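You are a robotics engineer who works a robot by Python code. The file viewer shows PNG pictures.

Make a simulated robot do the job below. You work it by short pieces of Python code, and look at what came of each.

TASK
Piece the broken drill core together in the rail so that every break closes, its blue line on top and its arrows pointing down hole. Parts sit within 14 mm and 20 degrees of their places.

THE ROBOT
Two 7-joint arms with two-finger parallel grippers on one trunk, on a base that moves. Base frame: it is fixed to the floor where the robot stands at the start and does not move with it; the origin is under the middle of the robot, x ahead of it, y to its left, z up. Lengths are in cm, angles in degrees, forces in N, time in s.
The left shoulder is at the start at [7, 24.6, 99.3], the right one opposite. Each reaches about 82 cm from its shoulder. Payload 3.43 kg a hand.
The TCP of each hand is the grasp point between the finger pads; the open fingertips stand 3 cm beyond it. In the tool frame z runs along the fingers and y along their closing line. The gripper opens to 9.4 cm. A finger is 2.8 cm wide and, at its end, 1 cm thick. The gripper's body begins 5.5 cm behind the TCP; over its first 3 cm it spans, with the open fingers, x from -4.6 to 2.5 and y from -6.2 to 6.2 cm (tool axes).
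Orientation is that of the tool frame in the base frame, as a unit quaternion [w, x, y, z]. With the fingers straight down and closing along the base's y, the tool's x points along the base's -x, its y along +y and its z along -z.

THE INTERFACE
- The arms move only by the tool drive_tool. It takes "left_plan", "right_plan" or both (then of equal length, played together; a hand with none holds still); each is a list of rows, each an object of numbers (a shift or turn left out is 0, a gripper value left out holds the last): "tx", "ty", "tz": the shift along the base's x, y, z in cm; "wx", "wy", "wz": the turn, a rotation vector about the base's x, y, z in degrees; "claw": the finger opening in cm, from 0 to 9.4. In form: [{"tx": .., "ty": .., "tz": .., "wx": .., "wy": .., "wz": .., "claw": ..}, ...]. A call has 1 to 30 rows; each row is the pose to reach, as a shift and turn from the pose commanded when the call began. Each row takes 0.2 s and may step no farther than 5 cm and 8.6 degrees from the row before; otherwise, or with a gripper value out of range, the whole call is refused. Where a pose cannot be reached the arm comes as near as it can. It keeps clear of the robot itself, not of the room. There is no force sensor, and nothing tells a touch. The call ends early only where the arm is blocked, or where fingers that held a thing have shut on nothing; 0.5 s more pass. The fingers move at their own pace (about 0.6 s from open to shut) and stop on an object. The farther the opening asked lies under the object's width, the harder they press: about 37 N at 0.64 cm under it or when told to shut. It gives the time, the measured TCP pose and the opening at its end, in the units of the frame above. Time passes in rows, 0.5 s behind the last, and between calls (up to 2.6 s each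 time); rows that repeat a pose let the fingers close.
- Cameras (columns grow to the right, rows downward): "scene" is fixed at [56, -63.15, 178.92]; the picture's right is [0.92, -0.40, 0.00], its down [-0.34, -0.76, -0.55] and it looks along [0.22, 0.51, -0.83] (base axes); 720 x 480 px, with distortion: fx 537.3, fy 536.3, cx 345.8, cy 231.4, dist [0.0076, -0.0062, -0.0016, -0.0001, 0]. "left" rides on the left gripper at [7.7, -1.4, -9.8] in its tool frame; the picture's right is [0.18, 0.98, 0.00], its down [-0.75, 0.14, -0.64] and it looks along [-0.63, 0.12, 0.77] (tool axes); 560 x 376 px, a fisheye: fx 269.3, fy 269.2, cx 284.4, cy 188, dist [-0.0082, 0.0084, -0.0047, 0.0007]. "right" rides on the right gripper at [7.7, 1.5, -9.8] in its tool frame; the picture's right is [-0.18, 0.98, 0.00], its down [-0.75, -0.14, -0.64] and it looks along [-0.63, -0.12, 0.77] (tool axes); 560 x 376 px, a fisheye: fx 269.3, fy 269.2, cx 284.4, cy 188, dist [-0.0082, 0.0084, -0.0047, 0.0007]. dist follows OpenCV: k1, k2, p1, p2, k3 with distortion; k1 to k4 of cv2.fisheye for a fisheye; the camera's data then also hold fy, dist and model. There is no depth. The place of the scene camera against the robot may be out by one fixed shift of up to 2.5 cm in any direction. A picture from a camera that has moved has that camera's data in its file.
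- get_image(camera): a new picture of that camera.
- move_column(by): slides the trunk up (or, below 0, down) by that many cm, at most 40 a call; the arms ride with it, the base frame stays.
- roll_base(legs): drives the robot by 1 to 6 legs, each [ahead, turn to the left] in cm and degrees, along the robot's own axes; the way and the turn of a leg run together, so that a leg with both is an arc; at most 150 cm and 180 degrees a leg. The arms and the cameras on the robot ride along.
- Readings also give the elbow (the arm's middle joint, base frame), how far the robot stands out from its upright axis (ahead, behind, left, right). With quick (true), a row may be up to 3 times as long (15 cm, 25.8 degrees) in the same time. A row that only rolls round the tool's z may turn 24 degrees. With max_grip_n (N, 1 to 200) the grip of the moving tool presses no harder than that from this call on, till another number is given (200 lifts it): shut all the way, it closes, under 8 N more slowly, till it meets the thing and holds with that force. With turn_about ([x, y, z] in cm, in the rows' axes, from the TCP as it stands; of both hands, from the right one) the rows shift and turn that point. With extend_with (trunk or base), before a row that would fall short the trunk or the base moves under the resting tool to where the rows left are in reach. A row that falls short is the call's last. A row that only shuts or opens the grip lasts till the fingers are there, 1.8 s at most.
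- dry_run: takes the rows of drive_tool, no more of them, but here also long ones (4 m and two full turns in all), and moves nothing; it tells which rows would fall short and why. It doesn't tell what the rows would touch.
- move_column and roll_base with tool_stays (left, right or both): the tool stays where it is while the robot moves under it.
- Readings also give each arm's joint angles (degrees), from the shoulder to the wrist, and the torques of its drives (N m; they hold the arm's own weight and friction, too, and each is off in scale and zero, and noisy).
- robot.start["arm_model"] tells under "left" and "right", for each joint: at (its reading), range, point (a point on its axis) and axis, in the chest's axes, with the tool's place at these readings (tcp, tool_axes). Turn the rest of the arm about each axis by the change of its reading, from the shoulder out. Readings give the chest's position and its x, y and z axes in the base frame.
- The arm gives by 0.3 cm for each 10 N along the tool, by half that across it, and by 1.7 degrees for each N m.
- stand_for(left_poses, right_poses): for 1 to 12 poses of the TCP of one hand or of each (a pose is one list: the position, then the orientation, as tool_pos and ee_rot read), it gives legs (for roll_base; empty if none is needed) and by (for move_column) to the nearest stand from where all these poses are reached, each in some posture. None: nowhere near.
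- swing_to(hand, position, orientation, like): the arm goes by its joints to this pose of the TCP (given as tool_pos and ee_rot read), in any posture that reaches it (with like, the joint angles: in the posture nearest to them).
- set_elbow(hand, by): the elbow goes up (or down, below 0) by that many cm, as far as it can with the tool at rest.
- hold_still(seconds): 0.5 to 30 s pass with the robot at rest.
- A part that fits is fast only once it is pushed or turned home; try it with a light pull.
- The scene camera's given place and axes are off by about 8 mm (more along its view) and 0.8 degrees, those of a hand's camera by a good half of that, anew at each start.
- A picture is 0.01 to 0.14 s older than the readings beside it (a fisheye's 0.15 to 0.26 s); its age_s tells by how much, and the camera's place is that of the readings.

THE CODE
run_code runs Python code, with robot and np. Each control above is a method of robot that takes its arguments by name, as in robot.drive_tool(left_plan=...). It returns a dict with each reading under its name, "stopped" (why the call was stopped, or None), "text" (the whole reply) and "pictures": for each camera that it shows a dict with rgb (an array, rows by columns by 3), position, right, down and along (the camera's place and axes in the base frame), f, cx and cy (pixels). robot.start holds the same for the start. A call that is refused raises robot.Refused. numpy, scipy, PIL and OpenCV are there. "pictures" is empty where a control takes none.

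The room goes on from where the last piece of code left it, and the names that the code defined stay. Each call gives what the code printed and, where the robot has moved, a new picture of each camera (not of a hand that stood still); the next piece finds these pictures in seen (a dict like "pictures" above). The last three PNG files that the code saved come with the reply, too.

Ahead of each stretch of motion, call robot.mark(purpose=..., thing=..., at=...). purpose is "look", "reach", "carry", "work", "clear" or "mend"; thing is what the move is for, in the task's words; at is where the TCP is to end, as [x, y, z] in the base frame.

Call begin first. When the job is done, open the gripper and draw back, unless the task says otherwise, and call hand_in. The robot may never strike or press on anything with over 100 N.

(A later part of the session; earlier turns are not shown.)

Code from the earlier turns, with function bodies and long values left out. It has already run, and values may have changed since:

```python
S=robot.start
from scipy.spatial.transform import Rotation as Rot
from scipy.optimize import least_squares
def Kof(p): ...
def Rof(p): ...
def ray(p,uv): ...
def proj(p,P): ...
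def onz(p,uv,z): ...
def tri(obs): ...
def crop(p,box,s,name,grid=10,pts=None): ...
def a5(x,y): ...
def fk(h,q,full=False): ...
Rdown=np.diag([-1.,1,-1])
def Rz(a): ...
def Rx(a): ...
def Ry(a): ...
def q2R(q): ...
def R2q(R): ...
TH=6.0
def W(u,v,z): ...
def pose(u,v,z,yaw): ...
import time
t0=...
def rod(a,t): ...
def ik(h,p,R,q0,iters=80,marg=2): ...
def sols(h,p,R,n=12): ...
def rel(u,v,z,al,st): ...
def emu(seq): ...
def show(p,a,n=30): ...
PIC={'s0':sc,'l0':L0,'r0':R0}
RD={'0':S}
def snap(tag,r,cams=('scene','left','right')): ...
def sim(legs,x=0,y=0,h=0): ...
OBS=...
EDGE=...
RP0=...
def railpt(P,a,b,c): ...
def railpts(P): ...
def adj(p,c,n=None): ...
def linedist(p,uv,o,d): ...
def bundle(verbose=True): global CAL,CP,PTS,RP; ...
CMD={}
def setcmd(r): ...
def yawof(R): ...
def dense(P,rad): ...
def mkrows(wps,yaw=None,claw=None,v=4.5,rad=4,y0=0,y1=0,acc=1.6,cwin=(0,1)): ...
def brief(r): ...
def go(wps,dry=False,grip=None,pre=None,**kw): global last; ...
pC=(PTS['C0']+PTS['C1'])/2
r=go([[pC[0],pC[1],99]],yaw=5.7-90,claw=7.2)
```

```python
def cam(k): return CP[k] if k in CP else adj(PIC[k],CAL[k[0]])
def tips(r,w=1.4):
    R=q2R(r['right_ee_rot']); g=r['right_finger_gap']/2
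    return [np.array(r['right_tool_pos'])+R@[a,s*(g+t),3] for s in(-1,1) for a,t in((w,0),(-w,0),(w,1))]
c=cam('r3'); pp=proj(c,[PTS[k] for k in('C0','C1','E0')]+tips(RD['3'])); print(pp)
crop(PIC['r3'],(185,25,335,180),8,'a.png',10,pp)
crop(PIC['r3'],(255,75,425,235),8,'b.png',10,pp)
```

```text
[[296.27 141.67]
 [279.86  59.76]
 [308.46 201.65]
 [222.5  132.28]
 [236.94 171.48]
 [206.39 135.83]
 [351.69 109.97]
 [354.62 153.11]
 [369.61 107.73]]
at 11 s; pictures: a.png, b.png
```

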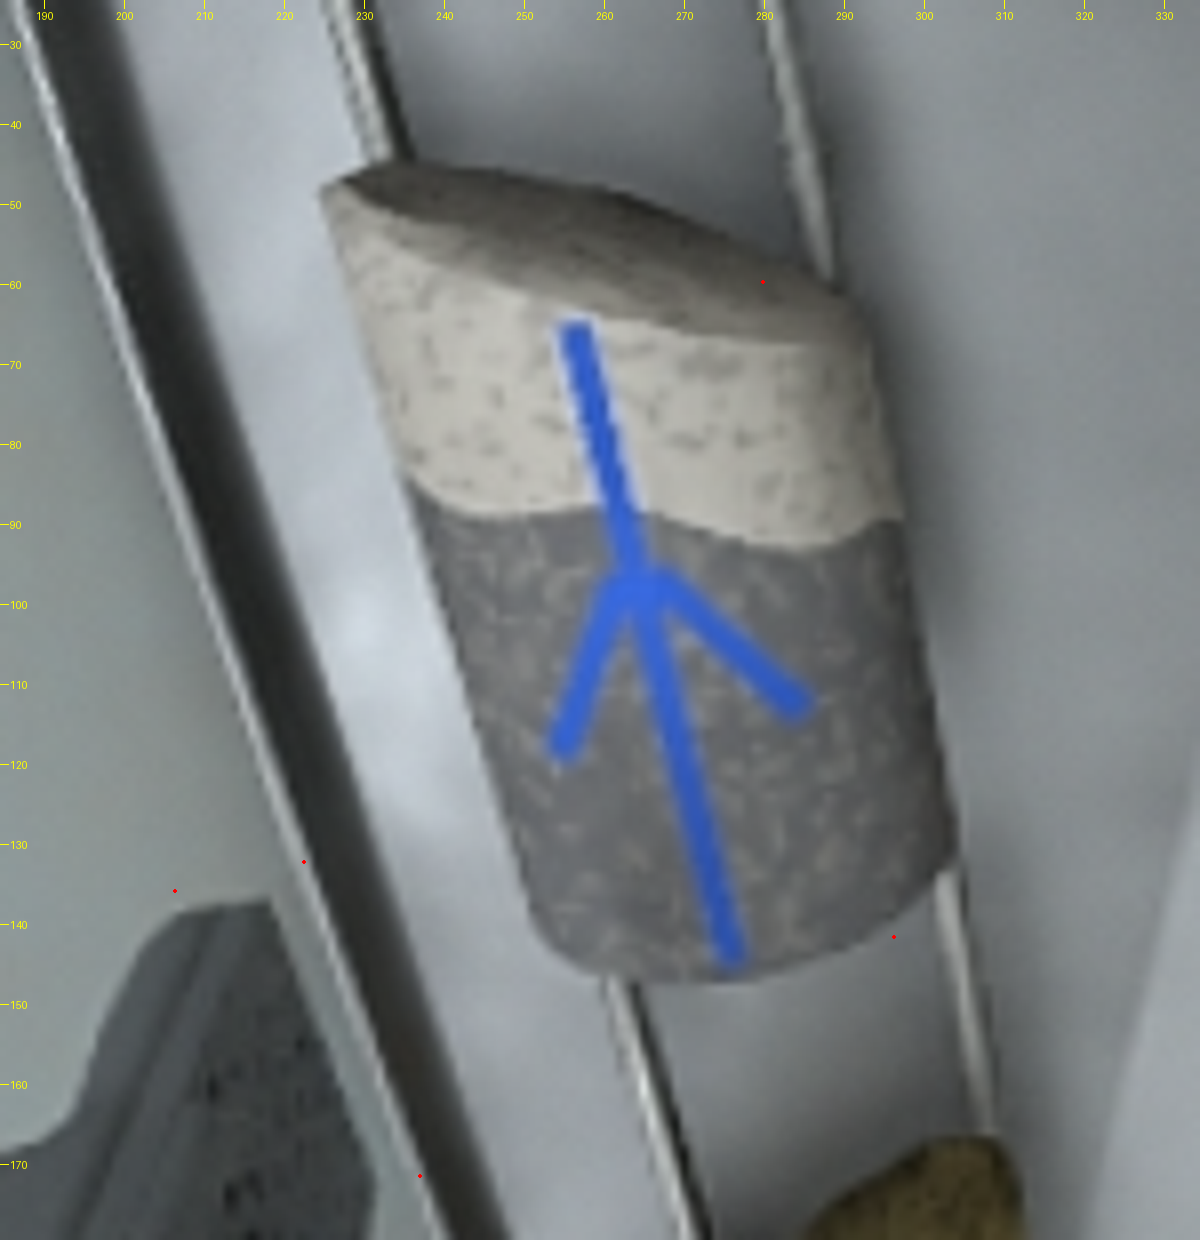

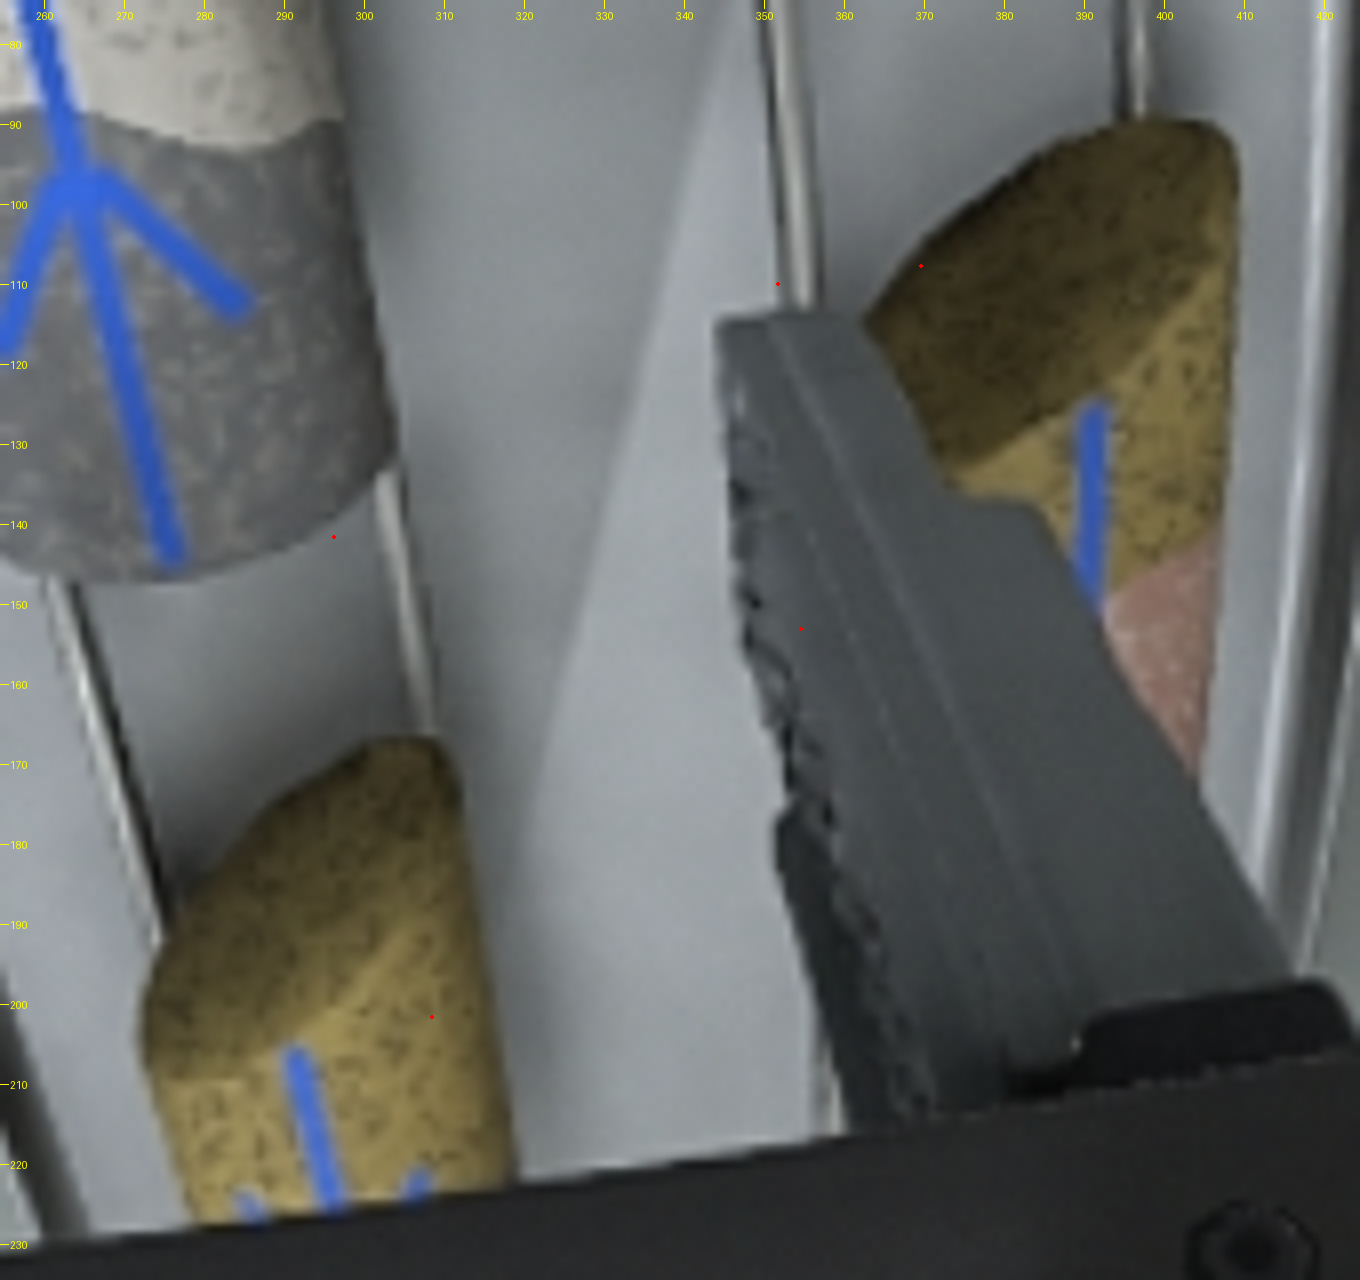

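```python
OBS['C0']['r3']=(276.3,145.5); OBS['C1']['r3']=(256.1,64.6); OBS['E0']['r3']=(291,205.2)
OBS['D1']=dict(s0=a5(644,402),r3=(391.2,124.5))
OBS['tray_un'].pop('l0'); OBS.pop('green')
STAND={'0':0,'1':0,'2':1,'3':1}
FING=[((218.5,137),-3.59),((343.7,114.2),3.59),((201,140.5),-4.7),((363,111.5),4.7)]
SYM=[((345.8,242.8),(192.7,259.8)),((411.3,231.6),(145.8,261.3))]
SIL=[('C','r3',(226.5,55)),('C','r3',(234.5,82.5)),('C','r3',(249,134)),('C','r3',(293.3,68)),('C','r3',(296.7,88)),('C','r3',(303.5,126))]
Rt0=q2R(RD['3']['right_ee_rot'])
TC=dict(PIC['r3']); 
Ms=[(q2R(g['right_ee_rot']),np.array(g['right_tool_pos']),g['pictures']['right']) for g in (S,RD['2'],RD['3'])]
for Rt,pt,p in Ms: print(Rt.T@(p['position']-pt),(Rt.T@Rof(p)).round(4).tolist())
TC['position']=np.mean([Rt.T@(p['position']-pt) for Rt,pt,p in Ms],0); TC['right'],TC['down'],TC['along']=np.mean([Rt.T@Rof(p) for Rt,pt,p in Ms],0).T
def bundle(verbose=True,sb=(1,1,1)):
    global CAL,RP,PTS,CP,EX,SO
    rk=list(RP0); fixed=railpts(RP0); free=[k for k in OBS if k not in fixed and len(OBS[k])>1]
    pics=sorted({a for v in OBS.values() for a in v}|{e[1] for e in EDGE}|{e[1] for e in SIL}); hp=[a for a in pics if a[0]!='s']; ns=max(STAND.values())
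    x0=np.r_[np.zeros(18+6*len(hp)),[RP0[k] for k in rk],np.concatenate([tri([(PIC[a],uv) for a,uv in OBS[k].items()])[0] for k in free]),np.zeros(3*ns),1.3,3,0,2.35]
    def un(x):
        cal=dict(s=x[:6],l=x[6:12],r=x[12:18]); i=18; nz={a:x[i+6*j:i+6*j+6] for j,a in enumerate(hp)}; i+=6*len(hp)
        P=dict(zip(rk,x[i:i+len(rk)])); i+=len(rk); pts=railpts(P); pts.update({k:x[i+3*j:i+3*j+3] for j,k in enumerate(free)}); i+=3*len(free)
        so=np.r_[x[i:i+3*ns],0,0,0].reshape(-1,3); cp={}
        for a in pics:
            n=nz.get(a)
            if n is not None:
                o=so[STAND[a[1:]]]; c=PIC[a]['position']-RD[a[1:]]['chest position']; n=n+np.r_[o[0]-np.radians(o[2])*c[1],o[1]+np.radians(o[2])*c[0],0,0,0,o[2]]
            cp[a]=adj(PIC[a],cal[a[0]],n)
        return cal,nz,P,pts,cp,so,x[-4:]
    byp={a:[k for k in OBS if a in OBS[k] and (k in fixed or k in free)] for a in pics}
    def res(x):
        cal,nz,P,pts,cp,so,ex=un(x); o=[]
        for a in pics:
            if not byp[a]: continue
            X=np.array([pts[k] for k in byp[a]]); sg=np.hypot(.4,.04*cp[a]['f']/np.linalg.norm(X-cp[a]['position'],axis=1))
            o.append(((proj(cp[a],X)-[OBS[k][a] for k in byp[a]])/sg[:,None]).ravel())
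        d=Rz(P['th'])[:,1]
        o.append([linedist(cp[a],uv,pts['V_u'+e[1]],d)/.5 for e,a,uv in EDGE])
        dt=pts['A0']-pts['G0']; dt[2]=0
        for k,a,uv in SIL:
            n=np.cross(ray(cp[a],uv)[0],dt); n/=np.linalg.norm(n); c=pts[k+'1']-[0,0,ex[3]+.03]
            o.append([(abs(n@(c-cp[a]['position']))-ex[3])/.06])
        o.append(cal['s']/[1.5,1.5,1.5,.7,.7,.7]); o+= [cal[h]/[.3,.3,.4,.35,.35,.35] for h in 'lr']
        o+=[nz[a]/[.08,.08,.08,.12,.12,.12] for a in hp]
        o.append((np.diff(so,axis=0)/sb).ravel())
        tc=adj(TC,cal['r'])
        o.append((proj(tc,[[ex[0],y+np.sign(y)*ex[2],ex[1]] for uv,y in FING])-[uv for uv,y in FING]).ravel()/.7)
        for a,b in SYM:
            d1,d2=ray(tc,[a,b]); m=np.array([1,-1,1]); n=np.cross(d1,d2*m); o.append([n@(tc['position']*m-tc['position'])/np.linalg.norm(n)/.02])
        o.append((ex-[1.3,3,0,2.35])/[.2,.1,.05,.3])
        zs=np.array([pts[k][2] for k in free if len(k)==2]); o.append((zs-zs.mean())/.05)
        zs=np.array([pts[k][2] for k in free if k[:5]=='tray_']); o.append((zs-zs.mean())/.05)
        o.append([(pts['tablecorner'][2]-pts['tablefar'][2])/.05])
        return np.concatenate(o)
    s=least_squares(res,x0,loss='soft_l1',f_scale=1.5,ftol=1e-4)
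    CAL,nz,RP,PTS,CP,SO,EX=un(s.x); sd=np.sqrt(np.diag(np.linalg.inv(s.jac.T@s.jac)))
    print('cost',s.cost,len(s.fun),len(x0)); print(CAL); print('sd r',sd[12:18],'SO',SO.round(2).tolist(),'EX',EX); i=18+6*len(hp)
    print({k:(round(float(RP[k]),2),round(float(sd[i+j]),2)) for j,k in enumerate(rk) if k in('x','y','th','z','L','sh','vb','vw','vh')}); i+=len(rk)
    if verbose:
        for a in hp: print(a,nz[a])
        for j,k in enumerate(free): print(k,PTS[k],Rz(-TH)@PTS[k],sd[i+3*j:i+3*j+3])
    for a in pics:
        for k in byp[a]:
            e=proj(CP[a],PTS[k])[0]-OBS[k][a]
            if np.abs(e).max()>1.1: print('res',a,k,e)
t0=time.time();bundle();print(time.time()-t0)
```

```text
Traceback (most recent call last):
  File "code16", line 11, in <module>
    Ms=[(q2R(g['right_ee_rot']),np.array(g['right_tool_pos']),g['pictures']['right']) for g in (S,RD['2'],RD['3'])]
                                                              ~~~~~~~~~~~~~^^^^^^^^^
KeyError: 'right'
at 11 s; pictures: none, as the robot has not moved
```

```python
g=robot.get_image(camera='right'); print(g.keys(), g['text'][:300]); print(g['pictures']['right']['position'],PIC['r3']['position'])
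Ms=[(q2R(RD[k]['right_ee_rot']),np.array(RD[k]['right_tool_pos']),PIC['r'+k]) for k in '0123']
for Rt,pt,p in Ms: print(Rt.T@(p['position']-pt),(Rt.T@Rof(p)).round(4).tolist())
TC['position']=np.mean([Rt.T@(p['position']-pt) for Rt,pt,p in Ms],0); TC['right'],TC['down'],TC['along']=np.mean([Rt.T@Rof(p) for Rt,pt,p in Ms],0).T
def bundle(verbose=True,sb=(1,1,1)):
    global CAL,RP,PTS,CP,EX,SO
    rk=list(RP0); fixed=railpts(RP0); free=[k for k in OBS if k not in fixed and len(OBS[k])>1]
    pics=sorted({a for v in OBS.values() for a in v}|{e[1] for e in EDGE}|{e[1] for e in SIL}); hp=[a for a in pics if a[0]!='s']; ns=max(STAND.values())
    x0=np.r_[np.zeros(18+6*len(hp)),[RP0[k] for k in rk],np.concatenate([tri([(PIC[a],uv) for a,uv in OBS[k].items()])[0] for k in free]),np.zeros(3*ns),1.3,3,0,2.35]
    def un(x):
        cal=dict(s=x[:6],l=x[6:12],r=x[12:18]); i=18; nz={a:x[i+6*j:i+6*j+6] for j,a in enumerate(hp)}; i+=6*len(hp)
        P=dict(zip(rk,x[i:i+len(rk)])); i+=len(rk); pts=railpts(P); pts.update({k:x[i+3*j:i+3*j+3] for j,k in enumerate(free)}); i+=3*len(free)
        so=np.r_[x[i:i+3*ns],0,0,0].reshape(-1,3); cp={}
        for a in pics:
            n=nz.get(a)
            if n is not None:
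                o=so[STAND[a[1:]]]; c=PIC[a]['position']-RD[a[1:]]['chest position']; n=n+np.r_[o[0]-np.radians(o[2])*c[1],o[1]+np.radians(o[2])*c[0],0,0,0,o[2]]
            cp[a]=adj(PIC[a],cal[a[0]],n)
        return cal,nz,P,pts,cp,so,x[-4:]
    byp={a:[k for k in OBS if a in OBS[k] and (k in fixed or k in free)] for a in pics}
    def res(x):
        cal,nz,P,pts,cp,so,ex=un(x); o=[]
        for a in pics:
            if not byp[a]: continue
            X=np.array([pts[k] for k in byp[a]]); sg=np.hypot(.4,.04*cp[a]['f']/np.linalg.norm(X-cp[a]['position'],axis=1))
            o.append(((proj(cp[a],X)-[OBS[k][a] for k in byp[a]])/sg[:,None]).ravel())
        d=Rz(P['th'])[:,1]
        o.append([linedist(cp[a],uv,pts['V_u'+e[1]],d)/.5 for e,a,uv in EDGE])
        dt=pts['A0']-pts['G0']; dt[2]=0
        for k,a,uv in SIL:
            n=np.cross(ray(cp[a],uv)[0],dt); n/=np.linalg.norm(n); c=pts[k+'1']-[0,0,ex[3]+.03]
            o.append([(abs(n@(c-cp[a]['position']))-ex[3])/.06])
        o.append(cal['s']/[1.5,1.5,1.5,.7,.7,.7]); o+= [cal[h]/[.3,.3,.4,.35,.35,.35] for h in 'lr']
        o+=[nz[a]/[.08,.08,.08,.12,.12,.12] for a in hp]
        o.append((np.diff(so,axis=0)/sb).ravel())
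        tc=adj(TC,cal['r'])
        o.append((proj(tc,[[ex[0],y+np.sign(y)*ex[2],ex[1]] for uv,y in FING])-[uv for uv,y in FING]).ravel()/.7)
        for a,b in SYM:
            d1,d2=ray(tc,[a,b]); m=np.array([1,-1,1]); n=np.cross(d1,d2*m); o.append([n@(tc['position']*m-tc['position'])/np.linalg.norm(n)/.02])
        o.append((ex-[1.3,3,0,2.35])/[.2,.1,.05,.3])
        zs=np.array([pts[k][2] for k in free if len(k)==2]); o.append((zs-zs.mean())/.05)
        zs=np.array([pts[k][2] for k in free if k[:5]=='tray_']); o.append((zs-zs.mean())/.05)
        o.append([(pts['tablecorner'][2]-pts['tablefar'][2])/.05])
        return np.concatenate(o)
    s=least_squares(res,x0,loss='soft_l1',f_scale=1.5,ftol=1e-4)
    CAL,nz,RP,PTS,CP,SO,EX=un(s.x); sd=np.sqrt(np.diag(np.linalg.inv(s.jac.T@s.jac)))
    print('cost',s.cost,len(s.fun),len(x0)); print(CAL); print('sd r',sd[12:18],'SO',SO.round(2).tolist(),'EX',EX); i=18+6*len(hp)
    print({k:(round(float(RP[k]),2),round(float(sd[i+j]),2)) for j,k in enumerate(rk) if k in('x','y','th','z','L','sh','vb','vw','vh')}); i+=len(rk)
    if verbose:
        for a in hp: print(a,nz[a])
        for j,k in enumerate(free): print(k,PTS[k],Rz(-TH)@PTS[k],sd[i+3*j:i+3*j+3])
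    for a in pics:
        for k in byp[a]:
            e=proj(CP[a],PTS[k])[0]-OBS[k][a]
            if np.abs(e).max()>1.1: print('res',a,k,e)
t0=time.time();bundle(False,sb=(.02,.02,.02));bundle();print(time.time()-t0)
```

```text
dict_keys(['stopped', 'text', 'taken', 'pictures']) taken
[104.87   4.01 108.77] [104.87   4.01 108.77]
[ 7.78  1.56 -9.71] [[-0.1847, -0.7531, -0.6314], [0.9828, -0.1409, -0.1193], [0.0009, -0.6426, 0.7662]]
[ 7.65  1.35 -9.88] [[-0.185, -0.7537, -0.6306], [0.9827, -0.1421, -0.1184], [-0.0004, -0.6417, 0.767]]
[ 7.47  1.32 -9.82] [[-0.185, -0.7542, -0.63], [0.9827, -0.1414, -0.1192], [0.0008, -0.6412, 0.7674]]
[ 7.65  1.4  -9.8 ] [[-0.1855, -0.753, -0.6313], [0.9826, -0.1421, -0.1192], [0.0001, -0.6424, 0.7663]]
cost 65.92645656472328 344 138
{'s': array([-0.08,  0.72,  2.03, -0.03,  0.38,  0.1 ]), 'l': array([ 0.89, -0.03,  0.17,  0.2 , -0.14,  0.21]), 'r': array([ 0.19,  0.21, -0.53, -0.04, -0.53,  0.39])}
sd r [0.05 0.13 0.16 0.17 0.13 0.1 ] SO [[0.0, -0.0, -0.0], [0.0, 0.0, 0.0]] EX [ 1.32  3.02 -0.01  2.38]
{'x': (69.1, 0.12), 'y': (14.16, 0.12), 'th': (5.6, 0.14), 'z': (86.28, 0.22), 'L': (58.29, 0.15), 'sh': (4.85, 0.07), 'vb': (0.95, 0.15), 'vw': (2.45, 0.03), 'vh': (3.26, 0.09)}
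res s0 tablefar [-1.58 -0.02]
res s0 tray_dn [ 0.37 -1.22]
cost 65.06863408499899 344 138
{'s': array([ 0.05,  0.58,  2.26, -0.04,  0.35,  0.05]), 'l': array([ 0.88, -0.1 ,  0.08,  0.24, -0.1 ,  0.15]), 'r': array([ 0.17,  0.21, -0.52, -0.04, -0.44,  0.34])}
sd r [0.06 0.13 0.16 0.17 0.18 0.11] SO [[0.3, -0.07, -0.01], [0.0, 0.0, 0.0]] EX [ 1.31  3.01 -0.01  2.37]
{'x': (69.18, 0.16), 'y': (14.08, 0.14), 'th': (5.67, 0.2), 'z': (86.46, 0.28), 'L': (58.09, 0.24), 'sh': (4.83, 0.07), 'vb': (0.95, 0.15), 'vw': (2.44, 0.03), 'vh': (3.25, 0.09)}
l0 [-0.02  0.04  0.05 -0.04 -0.01 -0.01]
l1 [ 0.01 -0.01 -0.06  0.04  0.03 -0.01]
r0 [-0.   -0.02  0.01 -0.01  0.01 -0.03]
r1 [ 0.02 -0.01 -0.04 -0.14  0.03  0.02]
r2 [-0.03  0.01  0.02  0.04  0.01 -0.  ]
r3 [ 0.03 -0.01  0.02 -0.02 -0.02  0.03]
tablecorner [55.68 19.13 85.65] [57.37 13.21 85.65] [0.22 0.19 0.3 ]
tablefar [119.6   25.56  85.63] [121.62  12.92  85.63] [0.35 0.25 0.3 ]
tray_un [95.69 17.48 87.36] [96.99  7.39 87.36] [0.16 0.17 0.3 ]
tray_dn [101.35 -39.25  87.37] [ 96.69 -49.63  87.37] [0.18 0.23 0.3 ]
tray_uf [115.15  19.56  87.4 ] [116.56   7.41  87.4 ] [0.22 0.21 0.3 ]
tray_df [120.73 -37.25  87.39] [116.17 -49.67  87.39] [0.23 0.23 0.3 ]
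A0 [101.33  13.95  90.85] [102.23   3.28  90.85] [0.15 0.16 0.26]
A1 [101.95   6.69  90.86] [102.09  -4.01  90.86] [0.14 0.15 0.26]
B0 [111.66   4.32  90.86] [111.49  -7.38  90.86] [0.15 0.16 0.26]
B1 [110.71  13.48  90.85] [111.51   1.83  90.85] [0.16 0.17 0.26]
C0 [103.31  -6.86  90.86] [102.03 -17.62  90.86] [0.1  0.13 0.25]
C1 [102.67  -0.13  90.86] [102.1  -10.86  90.86] [0.1  0.12 0.25]
E0 [103.96 -13.54  90.85] [101.97 -24.34  90.85] [0.11 0.15 0.25]
E1 [104.64 -20.78  90.87] [101.89 -31.61  90.87] [0.14 0.17 0.26]
F0 [114.4  -23.24  90.83] [111.34 -35.07  90.83] [0.17 0.19 0.26]
F1 [115.07 -30.51  90.85] [111.25 -42.37  90.85] [0.17 0.2  0.26]
G0 [105.91 -33.42  90.86] [101.84 -44.31  90.86] [0.16 0.2  0.25]
G1 [105.38 -27.64  90.85] [101.92 -38.5   90.85] [0.15 0.18 0.25]
D1 [112.63  -5.56  90.85] [111.44 -17.3   90.85] [0.13 0.14 0.26]
res s0 tablefar [-1.66 -0.03]
res s0 tray_dn [ 0.37 -1.2 ]
18.371622562408447
at 11 s; pictures: none, as the robot has not moved
```

```python
pC=(PTS['C0']+PTS['C1'])/2
robot.mark(purpose='reach',thing='grey-white core piece',at=[float(pC[0]),float(pC[1]),90.8])
r=go([[pC[0],pC[1],95],[pC[0],pC[1],90.8]],yaw=-84.5,v=2.5,rad=2)
snap('4',r,('scene','right')); STAND['4']=1
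c=cam('r4'); pp=proj(c,[PTS[k] for k in('C0','C1','E0')]+tips(RD['4'],1.31)); print(pp)
crop(PIC['r4'],(200,65,380,235),7,'a.png',10,pp)
```

```text
t 12.9 stopped None pos [102.81, -3.32, 90.83] cmd [102.99  -3.49  90.8 ] yaw -84.49 tilt [-0.15 -0.17] gap 7.18 
  q [122.7, 38.0, 24.8, 78.1, -31.4, -68.8, 151.9] tq [17.79, -3.87, 6.13, -4.58, -0.07, 0.08, -0.05] elbow [81.62, -23.68, 125.46] chest [34.56, -6.36, 115.21]
[[295.48 226.02]
 [268.95 119.43]
 [309.61 282.59]
 [215.71 138.27]
 [229.27 173.59]
 [200.3  141.65]
 [340.51 116.29]
 [343.93 155.42]
 [358.12 113.94]]
at 13 s; pictures: scene, right, a.png
```

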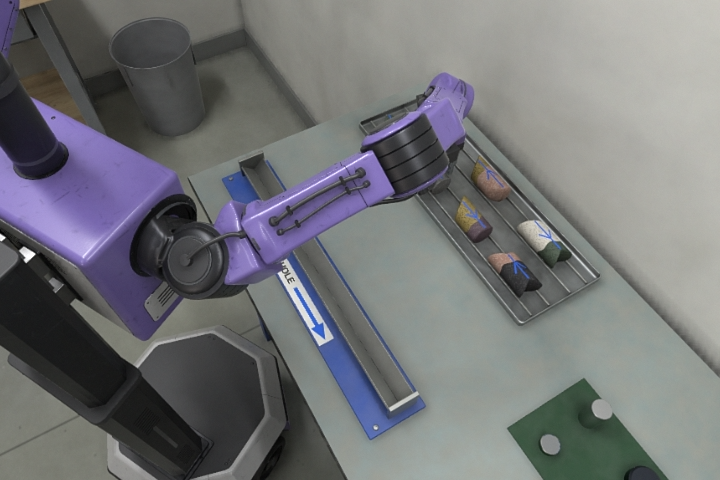

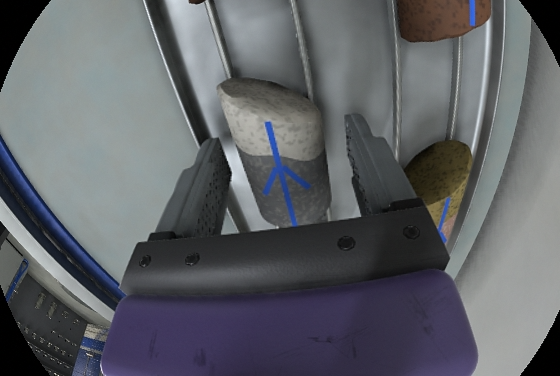

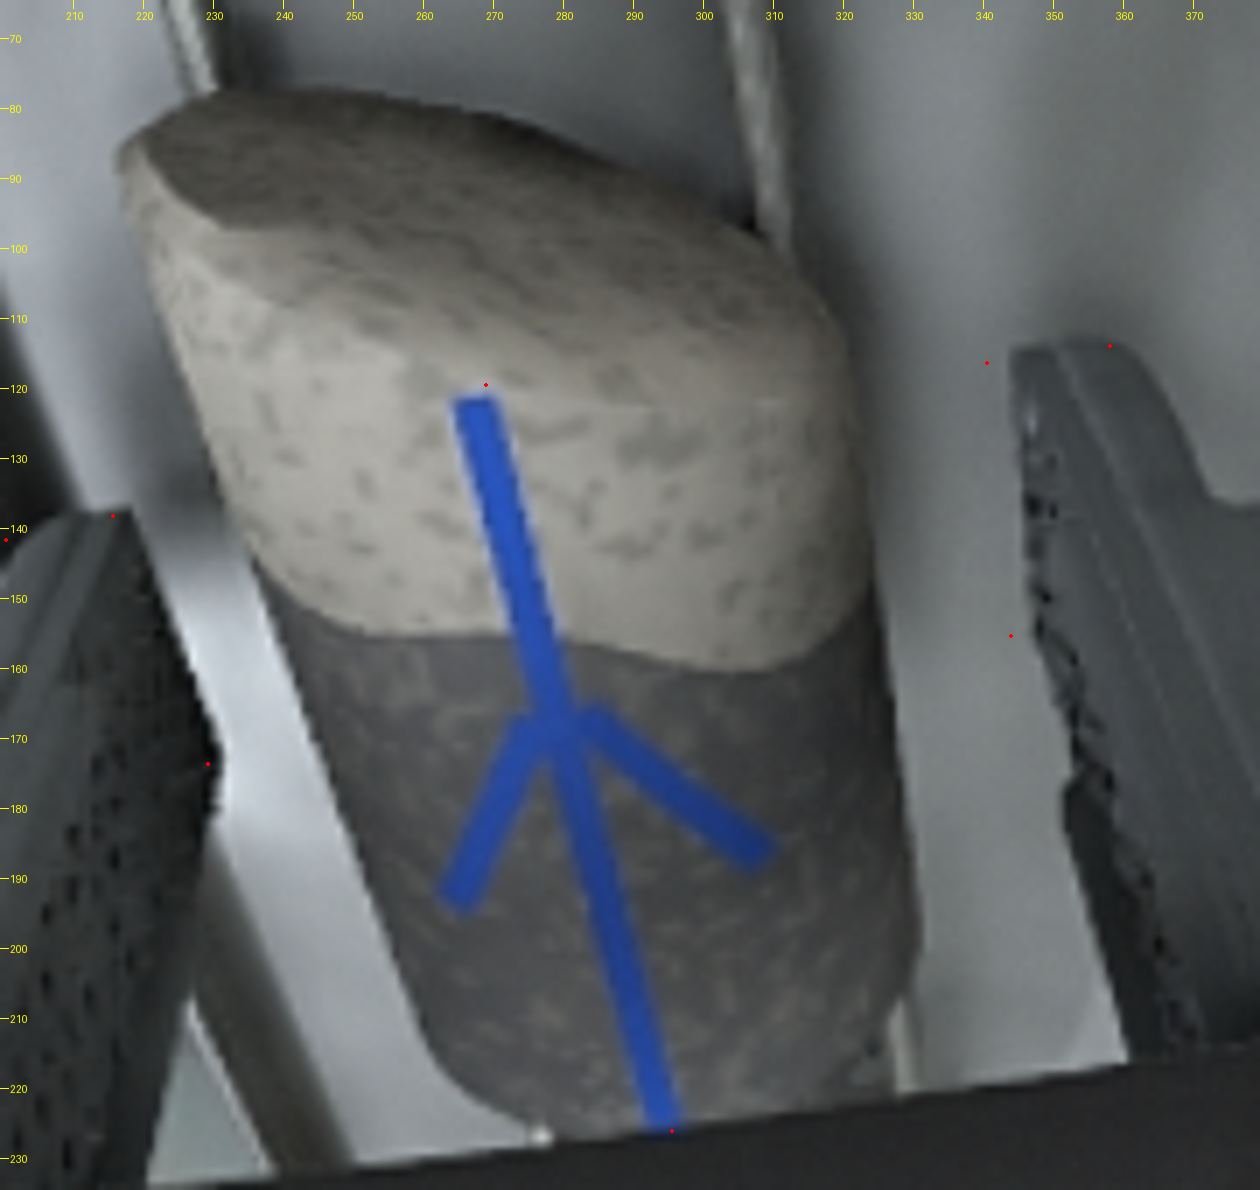

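```python
sil=[(220,99),(226,117),(231.5,134),(241.5,163),(249,184),(258.5,209),(324.3,144),(327,163),(330,187)]
SIL+=[('C','r4',u) for u in sil]
OBS['C1']['r4']=(267.2,121.2); 
OBS['Ca']=dict(r3=(263.7,96.3),r4=(278.5,167.5))
crop(PIC['r4'],(390,0,510,250),5,'a.png',10,proj(cam('r4'),[PTS['B0'],PTS['D1']]))
def cylfit(sil,r=2.38):
    tc=adj(TC,CAL['r']); D=ray(tc,sil)
    def f(x):
        d=np.array([1,x[2],x[3]]); n=np.cross(D,d); n/=np.linalg.norm(n,axis=1)[:,None]
        return np.r_[np.abs(n@(np.array([0,x[0],x[1]])-tc['position']))-r,x[3]*2]
    s=least_squares(f,[0,2.4,0,0]); print('y %.2f z %.2f yaw %.2f pitch %.2f'%(s.x[0],s.x[1],np.degrees(s.x[2]),np.degrees(s.x[3])),s.fun); return s.x
x=cylfit(sil)
print(onz(adj(TC,CAL['r']),[(267.2,121.2),(294.3,224)],x[1]-2.41))
```

```text
y -0.10 z 2.52 yaw -0.13 pitch 0.14 [-0.01 -0.01  0.01  0.01  0.01 -0.01 -0.01  0.    0.01  0.  ]
[[ 2.98 -0.12  0.11]
 [-3.58 -0.09  0.11]]
at 13 s; pictures: a.png
```

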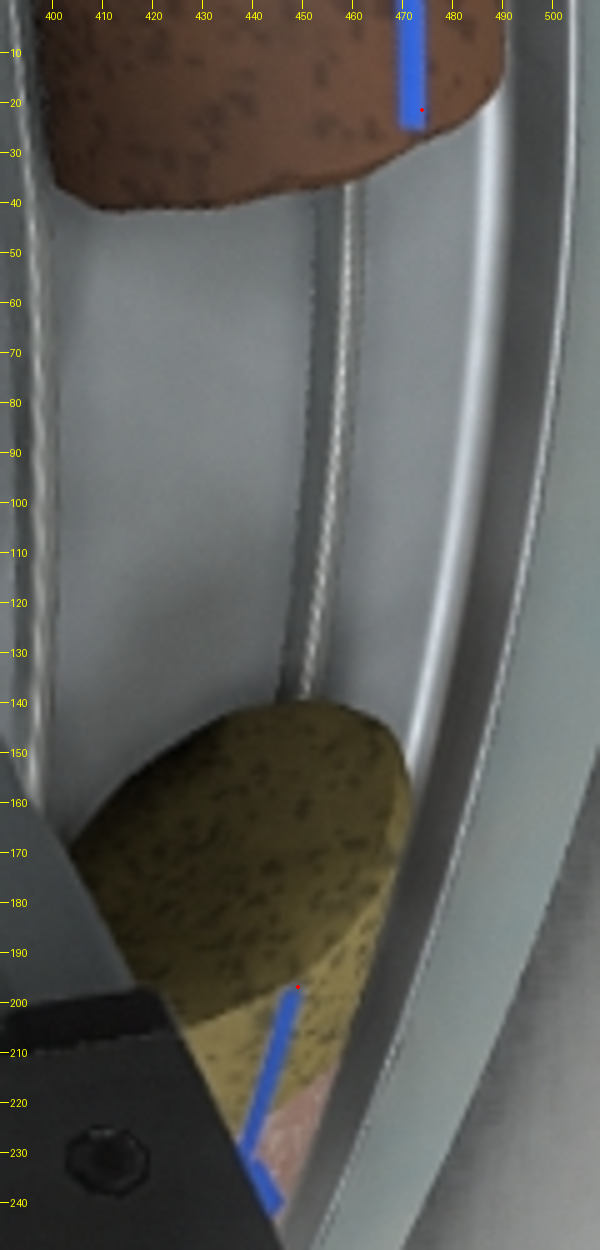

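```python
OBS['B0']['r4']=(471.7,25.5); OBS['D1']['r4']=(448,196.8)
bundle(True,sb=(.05,.05,.05))
x=cylfit(sil)
print(onz(adj(TC,CAL['r']),[(267.2,121.2),(294.3,224)],x[1]-2.41))
p=CMD['p']; h=railpt(RP,0,-6,0)
go([[p[0],p[1],101],[h[0],h[1],101],[h[0],h[1],98.5]],yaw=RP['th']+90,y0=6,y1=2,dry=True)
```

```text
cost 67.31900308398173 370 147
{'s': array([-0.11,  0.72,  2.01, -0.05,  0.39,  0.12]), 'l': array([ 0.87, -0.03,  0.15,  0.21, -0.15,  0.21]), 'r': array([ 0.19,  0.18, -0.56, -0.07, -0.55,  0.39])}
sd r [0.05 0.13 0.15 0.15 0.13 0.1 ] SO [[0.01, -0.0, -0.01], [0.0, 0.0, 0.0]] EX [ 1.35  3.02 -0.    2.38]
{'x': (69.09, 0.1), 'y': (14.12, 0.12), 'th': (5.59, 0.14), 'z': (86.31, 0.21), 'L': (58.27, 0.14), 'sh': (4.85, 0.07), 'vb': (0.95, 0.15), 'vw': (2.45, 0.03), 'vh': (3.26, 0.09)}
l0 [-0.02  0.04  0.04 -0.03 -0.01 -0.01]
l1 [ 0.02 -0.01 -0.05  0.03  0.03 -0.02]
r0 [ 0.01 -0.02  0.01 -0.02  0.   -0.06]
r1 [ 0.03 -0.02 -0.04 -0.15  0.    0.  ]
r2 [-0.08  0.01  0.04  0.06  0.07  0.01]
r3 [ 0.01 -0.04  0.03 -0.04 -0.    0.05]
r4 [ 0.02  0.04 -0.02  0.01 -0.01 -0.01]
tablecorner [55.55 19.2  85.5 ] [57.25 13.29 85.5 ] [0.13 0.15 0.24]
tablefar [119.69  25.55  85.48] [121.7   12.9   85.48] [0.32 0.22 0.25]
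tray_un [95.67 17.48 87.24] [96.98  7.38 87.24] [0.14 0.16 0.24]
tray_dn [101.27 -39.43  87.24] [ 96.59 -49.8   87.24] [0.15 0.16 0.24]
tray_uf [115.19  19.53  87.27] [116.6    7.38  87.27] [0.2  0.19 0.24]
tray_df [120.71 -37.45  87.26] [116.13 -49.86  87.26] [0.2  0.16 0.24]
A0 [101.31  13.92  90.75] [102.21   3.25  90.75] [0.12 0.15 0.19]
A1 [101.93   6.63  90.76] [102.06  -4.06  90.76] [0.12 0.15 0.19]
B0 [111.65   4.19  90.76] [111.48  -7.51  90.76] [0.11 0.12 0.19]
B1 [110.72  13.43  90.74] [111.52   1.78  90.74] [0.14 0.16 0.19]
C0 [103.27  -6.93  90.75] [101.98 -17.69  90.75] [0.08 0.12 0.19]
C1 [102.63  -0.17  90.75] [102.05 -10.89  90.75] [0.07 0.11 0.19]
E0 [103.91 -13.66  90.74] [101.91 -24.44  90.74] [0.09 0.12 0.19]
E1 [104.59 -20.91  90.76] [101.83 -31.73  90.76] [0.12 0.14 0.19]
F0 [114.37 -23.39  90.73] [111.3  -35.22  90.73] [0.15 0.15 0.19]
F1 [115.04 -30.68  90.74] [111.2  -42.54  90.74] [0.14 0.15 0.19]
G0 [105.85 -33.58  90.75] [101.76 -44.46  90.75] [0.13 0.14 0.19]
G1 [105.33 -27.79  90.74] [101.84 -38.64  90.74] [0.13 0.14 0.19]
D1 [112.66  -5.62  90.73] [111.46 -17.36  90.73] [0.1  0.12 0.19]
Ca [102.82  -2.64  90.75] [101.98 -13.37  90.75] [0.07 0.12 0.19]
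res s0 tablefar [-1.59 -0.03]
res s0 tray_dn [ 0.37 -1.2 ]
y -0.09 z 2.51 yaw -0.02 pitch 0.14 [-0.01 -0.01  0.01  0.01  0.01 -0.01 -0.01  0.    0.01  0.  ]
[[ 3.02 -0.11  0.1 ]
 [-3.53 -0.09  0.1 ]]
28 right hand would fall short: row 27, 28 (row 27: joint 1, 7 at its end (1 is at the shoulder); short by 0.5 cm and 157.0 degrees; another posture of the arm reaches the last pose; with extend_with the robot looks for a place from which the rows are in reach)
at 13 s; pictures: scene
```

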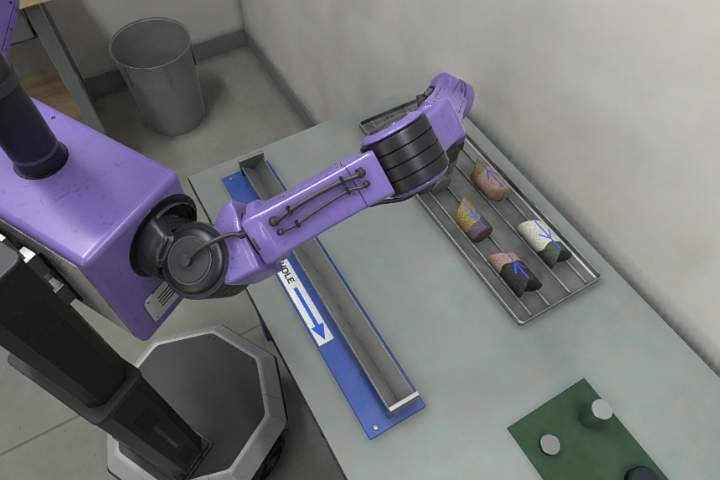

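```python
_mk=mkrows
def mkrows(wps,**kw):
    rows,p,R=_mk(wps,**kw); pw=np.zeros(3)
    for row in rows:
        w=np.array([row['wx'],row['wy'],row['wz']]); n=np.linalg.norm(w)
        if n>90 and w@pw<0: w=w*(n-360)/n
        row['wx'],row['wy'],row['wz']=[round(float(a),3) for a in w]; pw=w
    return rows,p,R
def close(d=(0,0,0),f=35):
    global last
    b=dict(zip(('tx','ty','tz'),[float(a) for a in d]))
    rows=([dict(b,claw=5.8)] if np.any(d) else [])+[dict(b,claw=0)]
    r=robot.drive_tool(right_plan=rows,max_grip_n=f); CMD['p']=CMD['p']+d; last=r; brief(r); return r
r=close(np.array([-.09,0,-.1]))
snap('5',r,('right',)); STAND['5']=1
crop(PIC['r5'],(200,65,380,235),7,'a.png',10)
p=CMD['p']
go([[p[0],p[1],101],[h[0],h[1],101],[h[0],h[1],98.5]],yaw=RP['th']+90,y0=6,y1=2,dry=True)
```

```text
t 13.9 stopped None pos [102.84, -3.32, 90.79] cmd [102.9   -3.49  90.7 ] yaw -84.49 tilt [-0.08 -0.08] gap 4.67 
  q [122.7, 38.0, 24.7, 78.1, -31.3, -68.7, 151.8] tq [17.33, -3.61, 5.88, -4.62, -0.04, -0.13, -0.05] elbow [81.62, -23.68, 125.46] chest [34.56, -6.35, 115.21]
28 every row is in reach
at 14 s; pictures: scene, right, a.png
```

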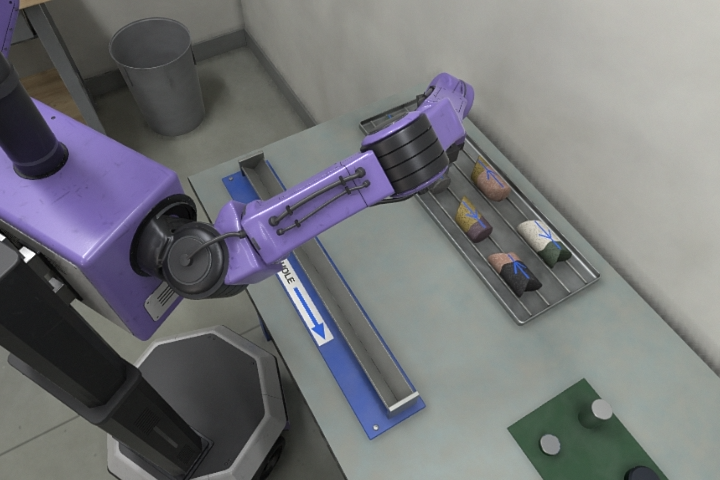

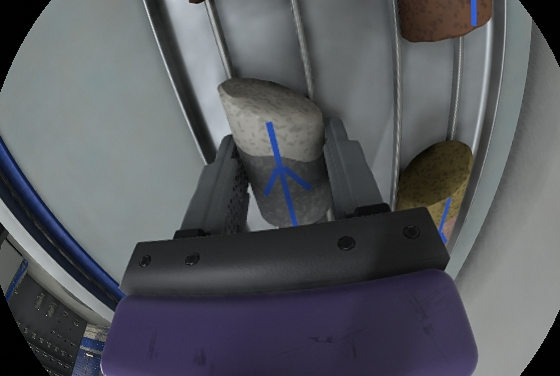

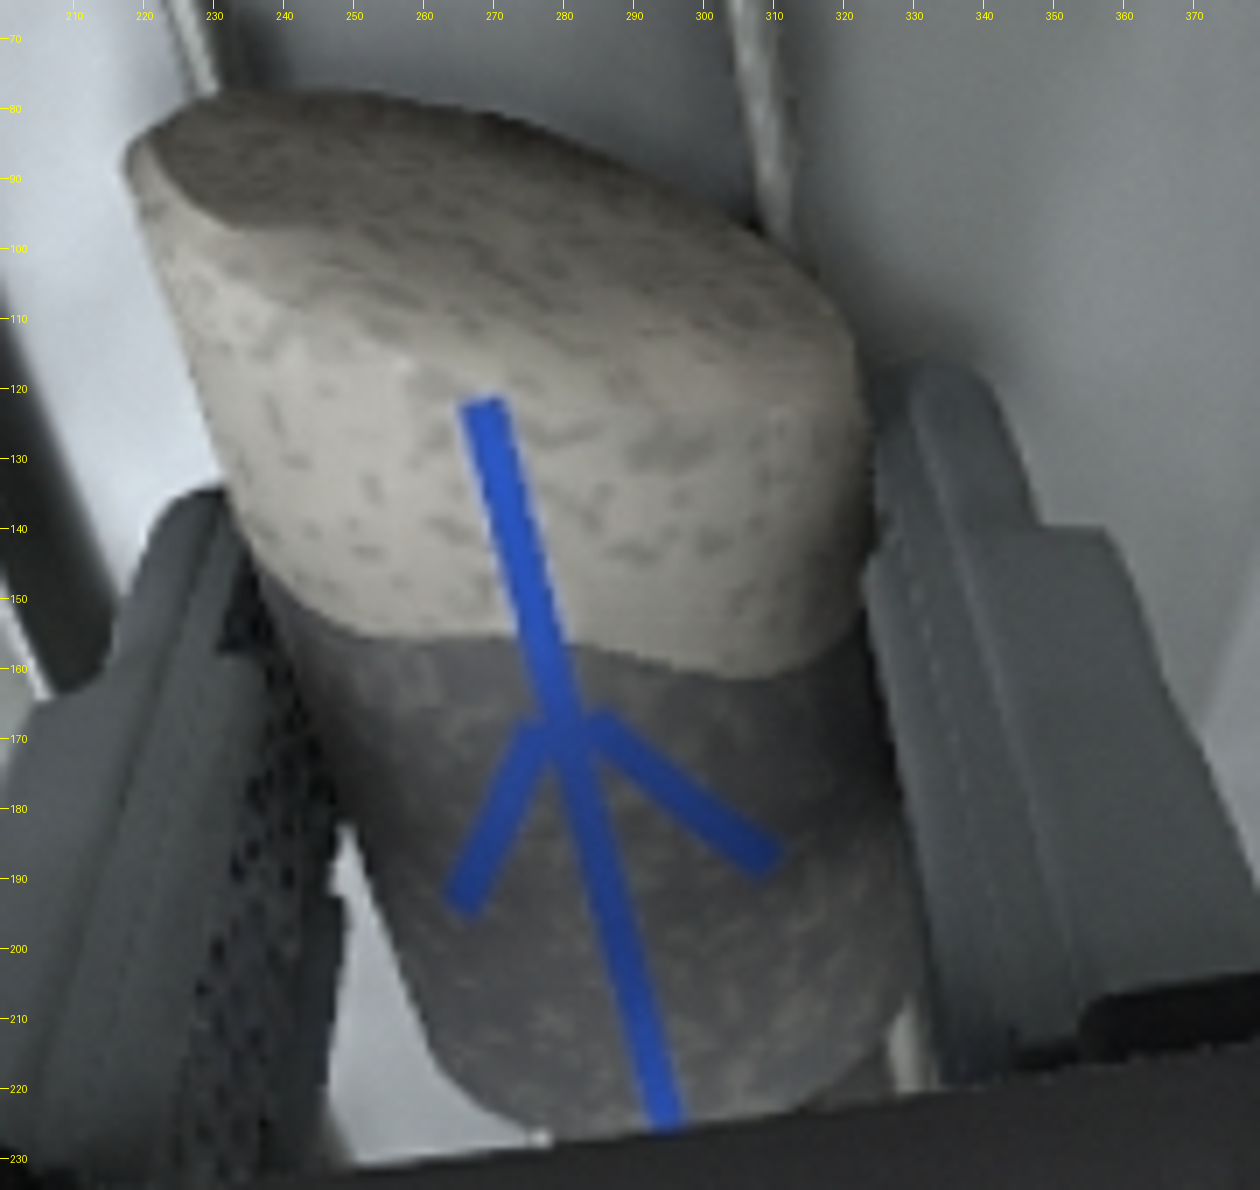

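```python
p=CMD['p']; h=railpt(RP,0,-5.2,0); e=railpt(RP,0,-3.9,0)
robot.mark(purpose='carry',thing='grey-white core piece',at=[float(e[0]),float(e[1]),93.1])
r=go([[p[0],p[1],100],[h[0],h[1],100],[h[0],h[1],97.5]],yaw=RP['th']+90,y0=5,y1=1.5)
snap('6',r,('scene','right')); STAND['6']=1
def raildots(b0=0,b1=-58,st=1):
    return [railpt(RP,a,b,c) for b in np.arange(b0,b1,-st) for a,c in((-RP['vw'],RP['vh']),(RP['vw'],RP['vh']),(0,RP['vb']),(RP['pn'],0),(RP['pf'],0))]+list(railpts(RP).values())
crop(PIC['r6'],(170,0,420,240),5,'a.png',10,proj(cam('r6'),raildots()))
```

```text
t 19.8 stopped None pos [69.69, 8.94, 97.51] cmd [69.59  8.94 97.5 ] yaw 95.51 tilt [-0.25  0.07] gap 4.67 
  q [118.9, 34.4, 65.0, 123.6, -49.2, -84.5, 45.2] tq [13.98, 0.3, 8.76, -2.52, -0.09, 0.07, -0.01] elbow [81.49, -20.79, 126.37] chest [34.6, -6.32, 115.26]
at 20 s; pictures: scene, right, a.png
```

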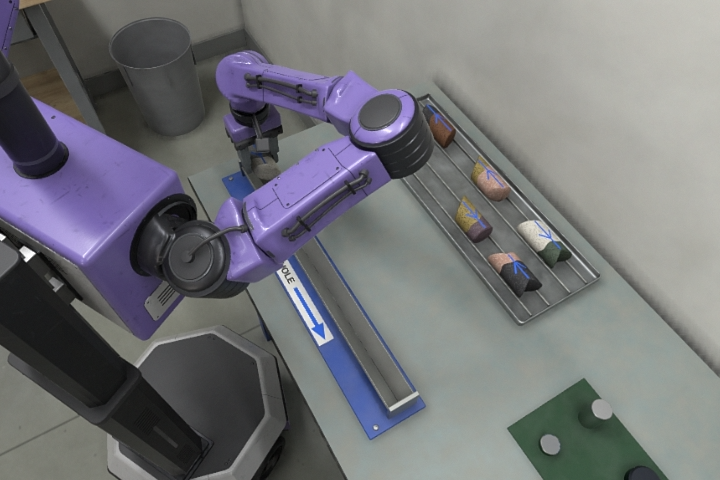

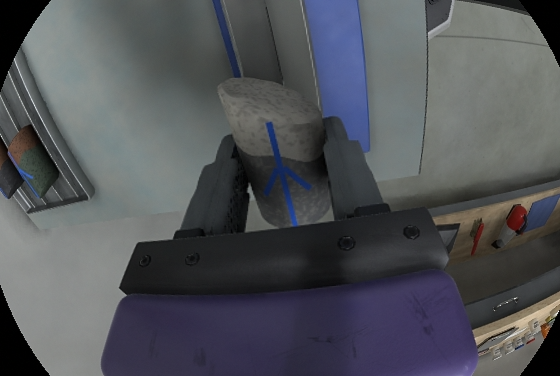

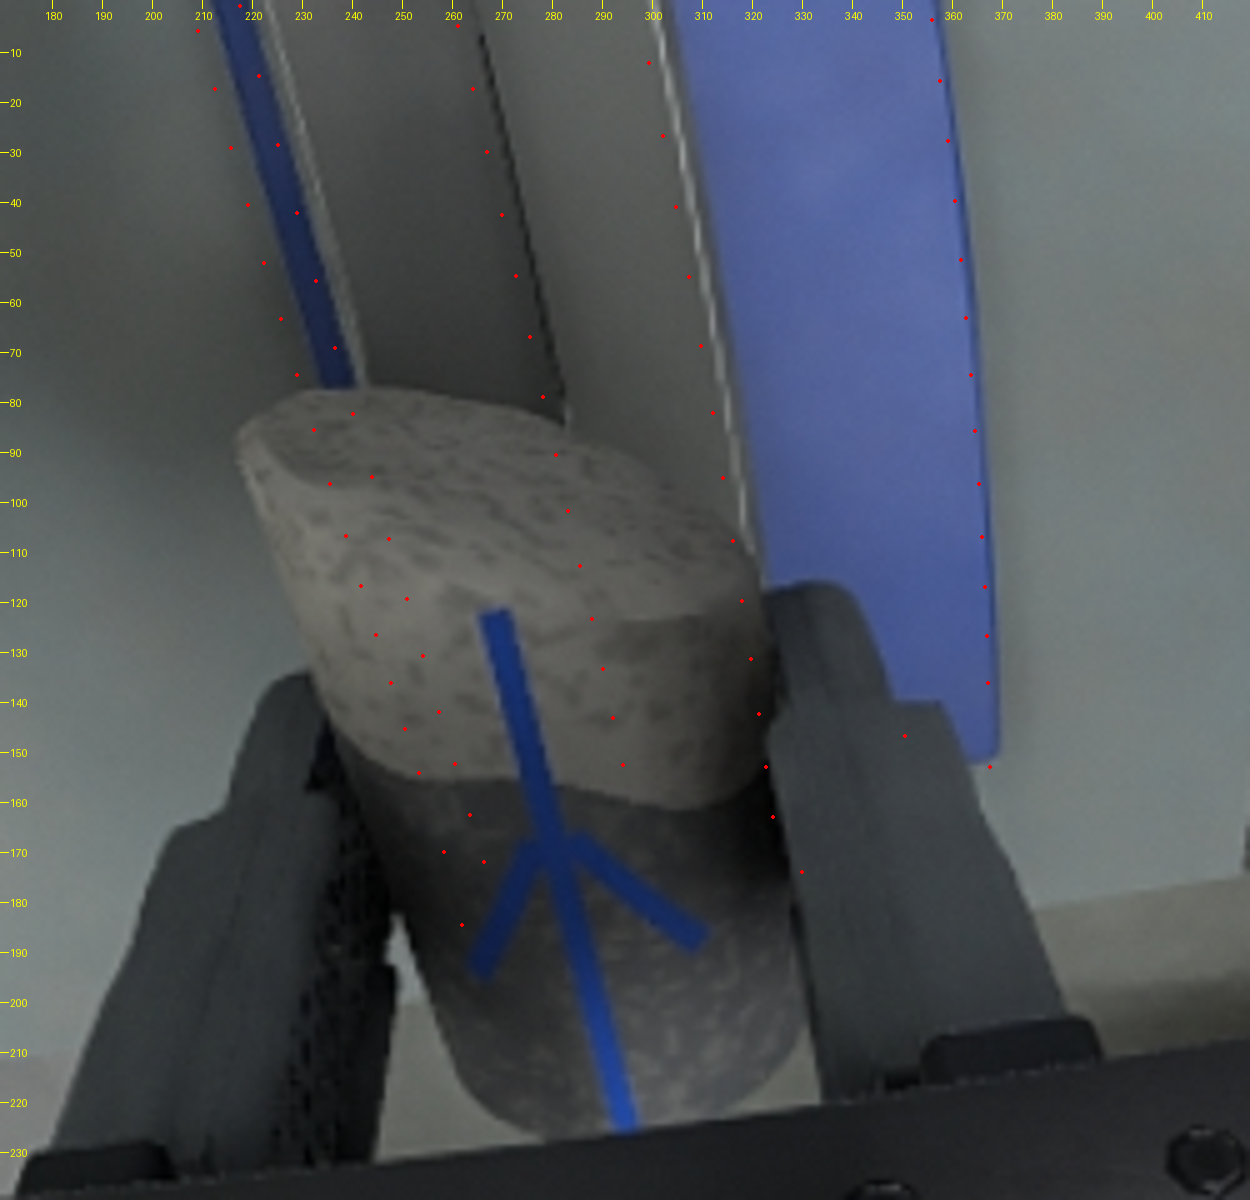

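```python
crop(PIC['r6'],(200,0,330,100),10,'a.png',10)
crop(PIC['r6'],(0,110,130,240),8,'b.png',10,proj(cam('r6'),list(PTS.values())))
crop(PIC['r6'],(340,100,440,200),8,'c.png',10,proj(cam('r6'),list(PTS.values())))
g=PIC['r6']['rgb'].astype(float)
for y in (10,40,70):
    print(y); 
    for x0 in (int(219+y*.27),int(259+y*.235),int(296+y*.185)):
        print('  ',x0,g[y,x0:x0+12,1].astype(int))
```

```text
10
   221 [ 52  61  91  87  93 114  88  86  87  86  86  86]
   261 [78 76 75 73 70 57 50 82 81 81 83 84]
   297 [ 96  95  97  95  98 161  88  80  79  91  97  97]
40
   229 [40 55 74 83 88 99 70 70 71 72 71 70]
   268 [60 61 61 60 53 40 56 71 73 74 76 77]
   303 [ 87  87  85  84 113 129  79  78  81  89  92  93]
70
   237 [34 34 46 83 83 69 56 50 52 51 52 52]
   275 [49 47 46 45 33 36 64 63 64 64 67 67]
   308 [ 82  81  83  81  84 112 103  76  76  85  86  87]
at 20 s; pictures: a.png, b.png, c.png
```

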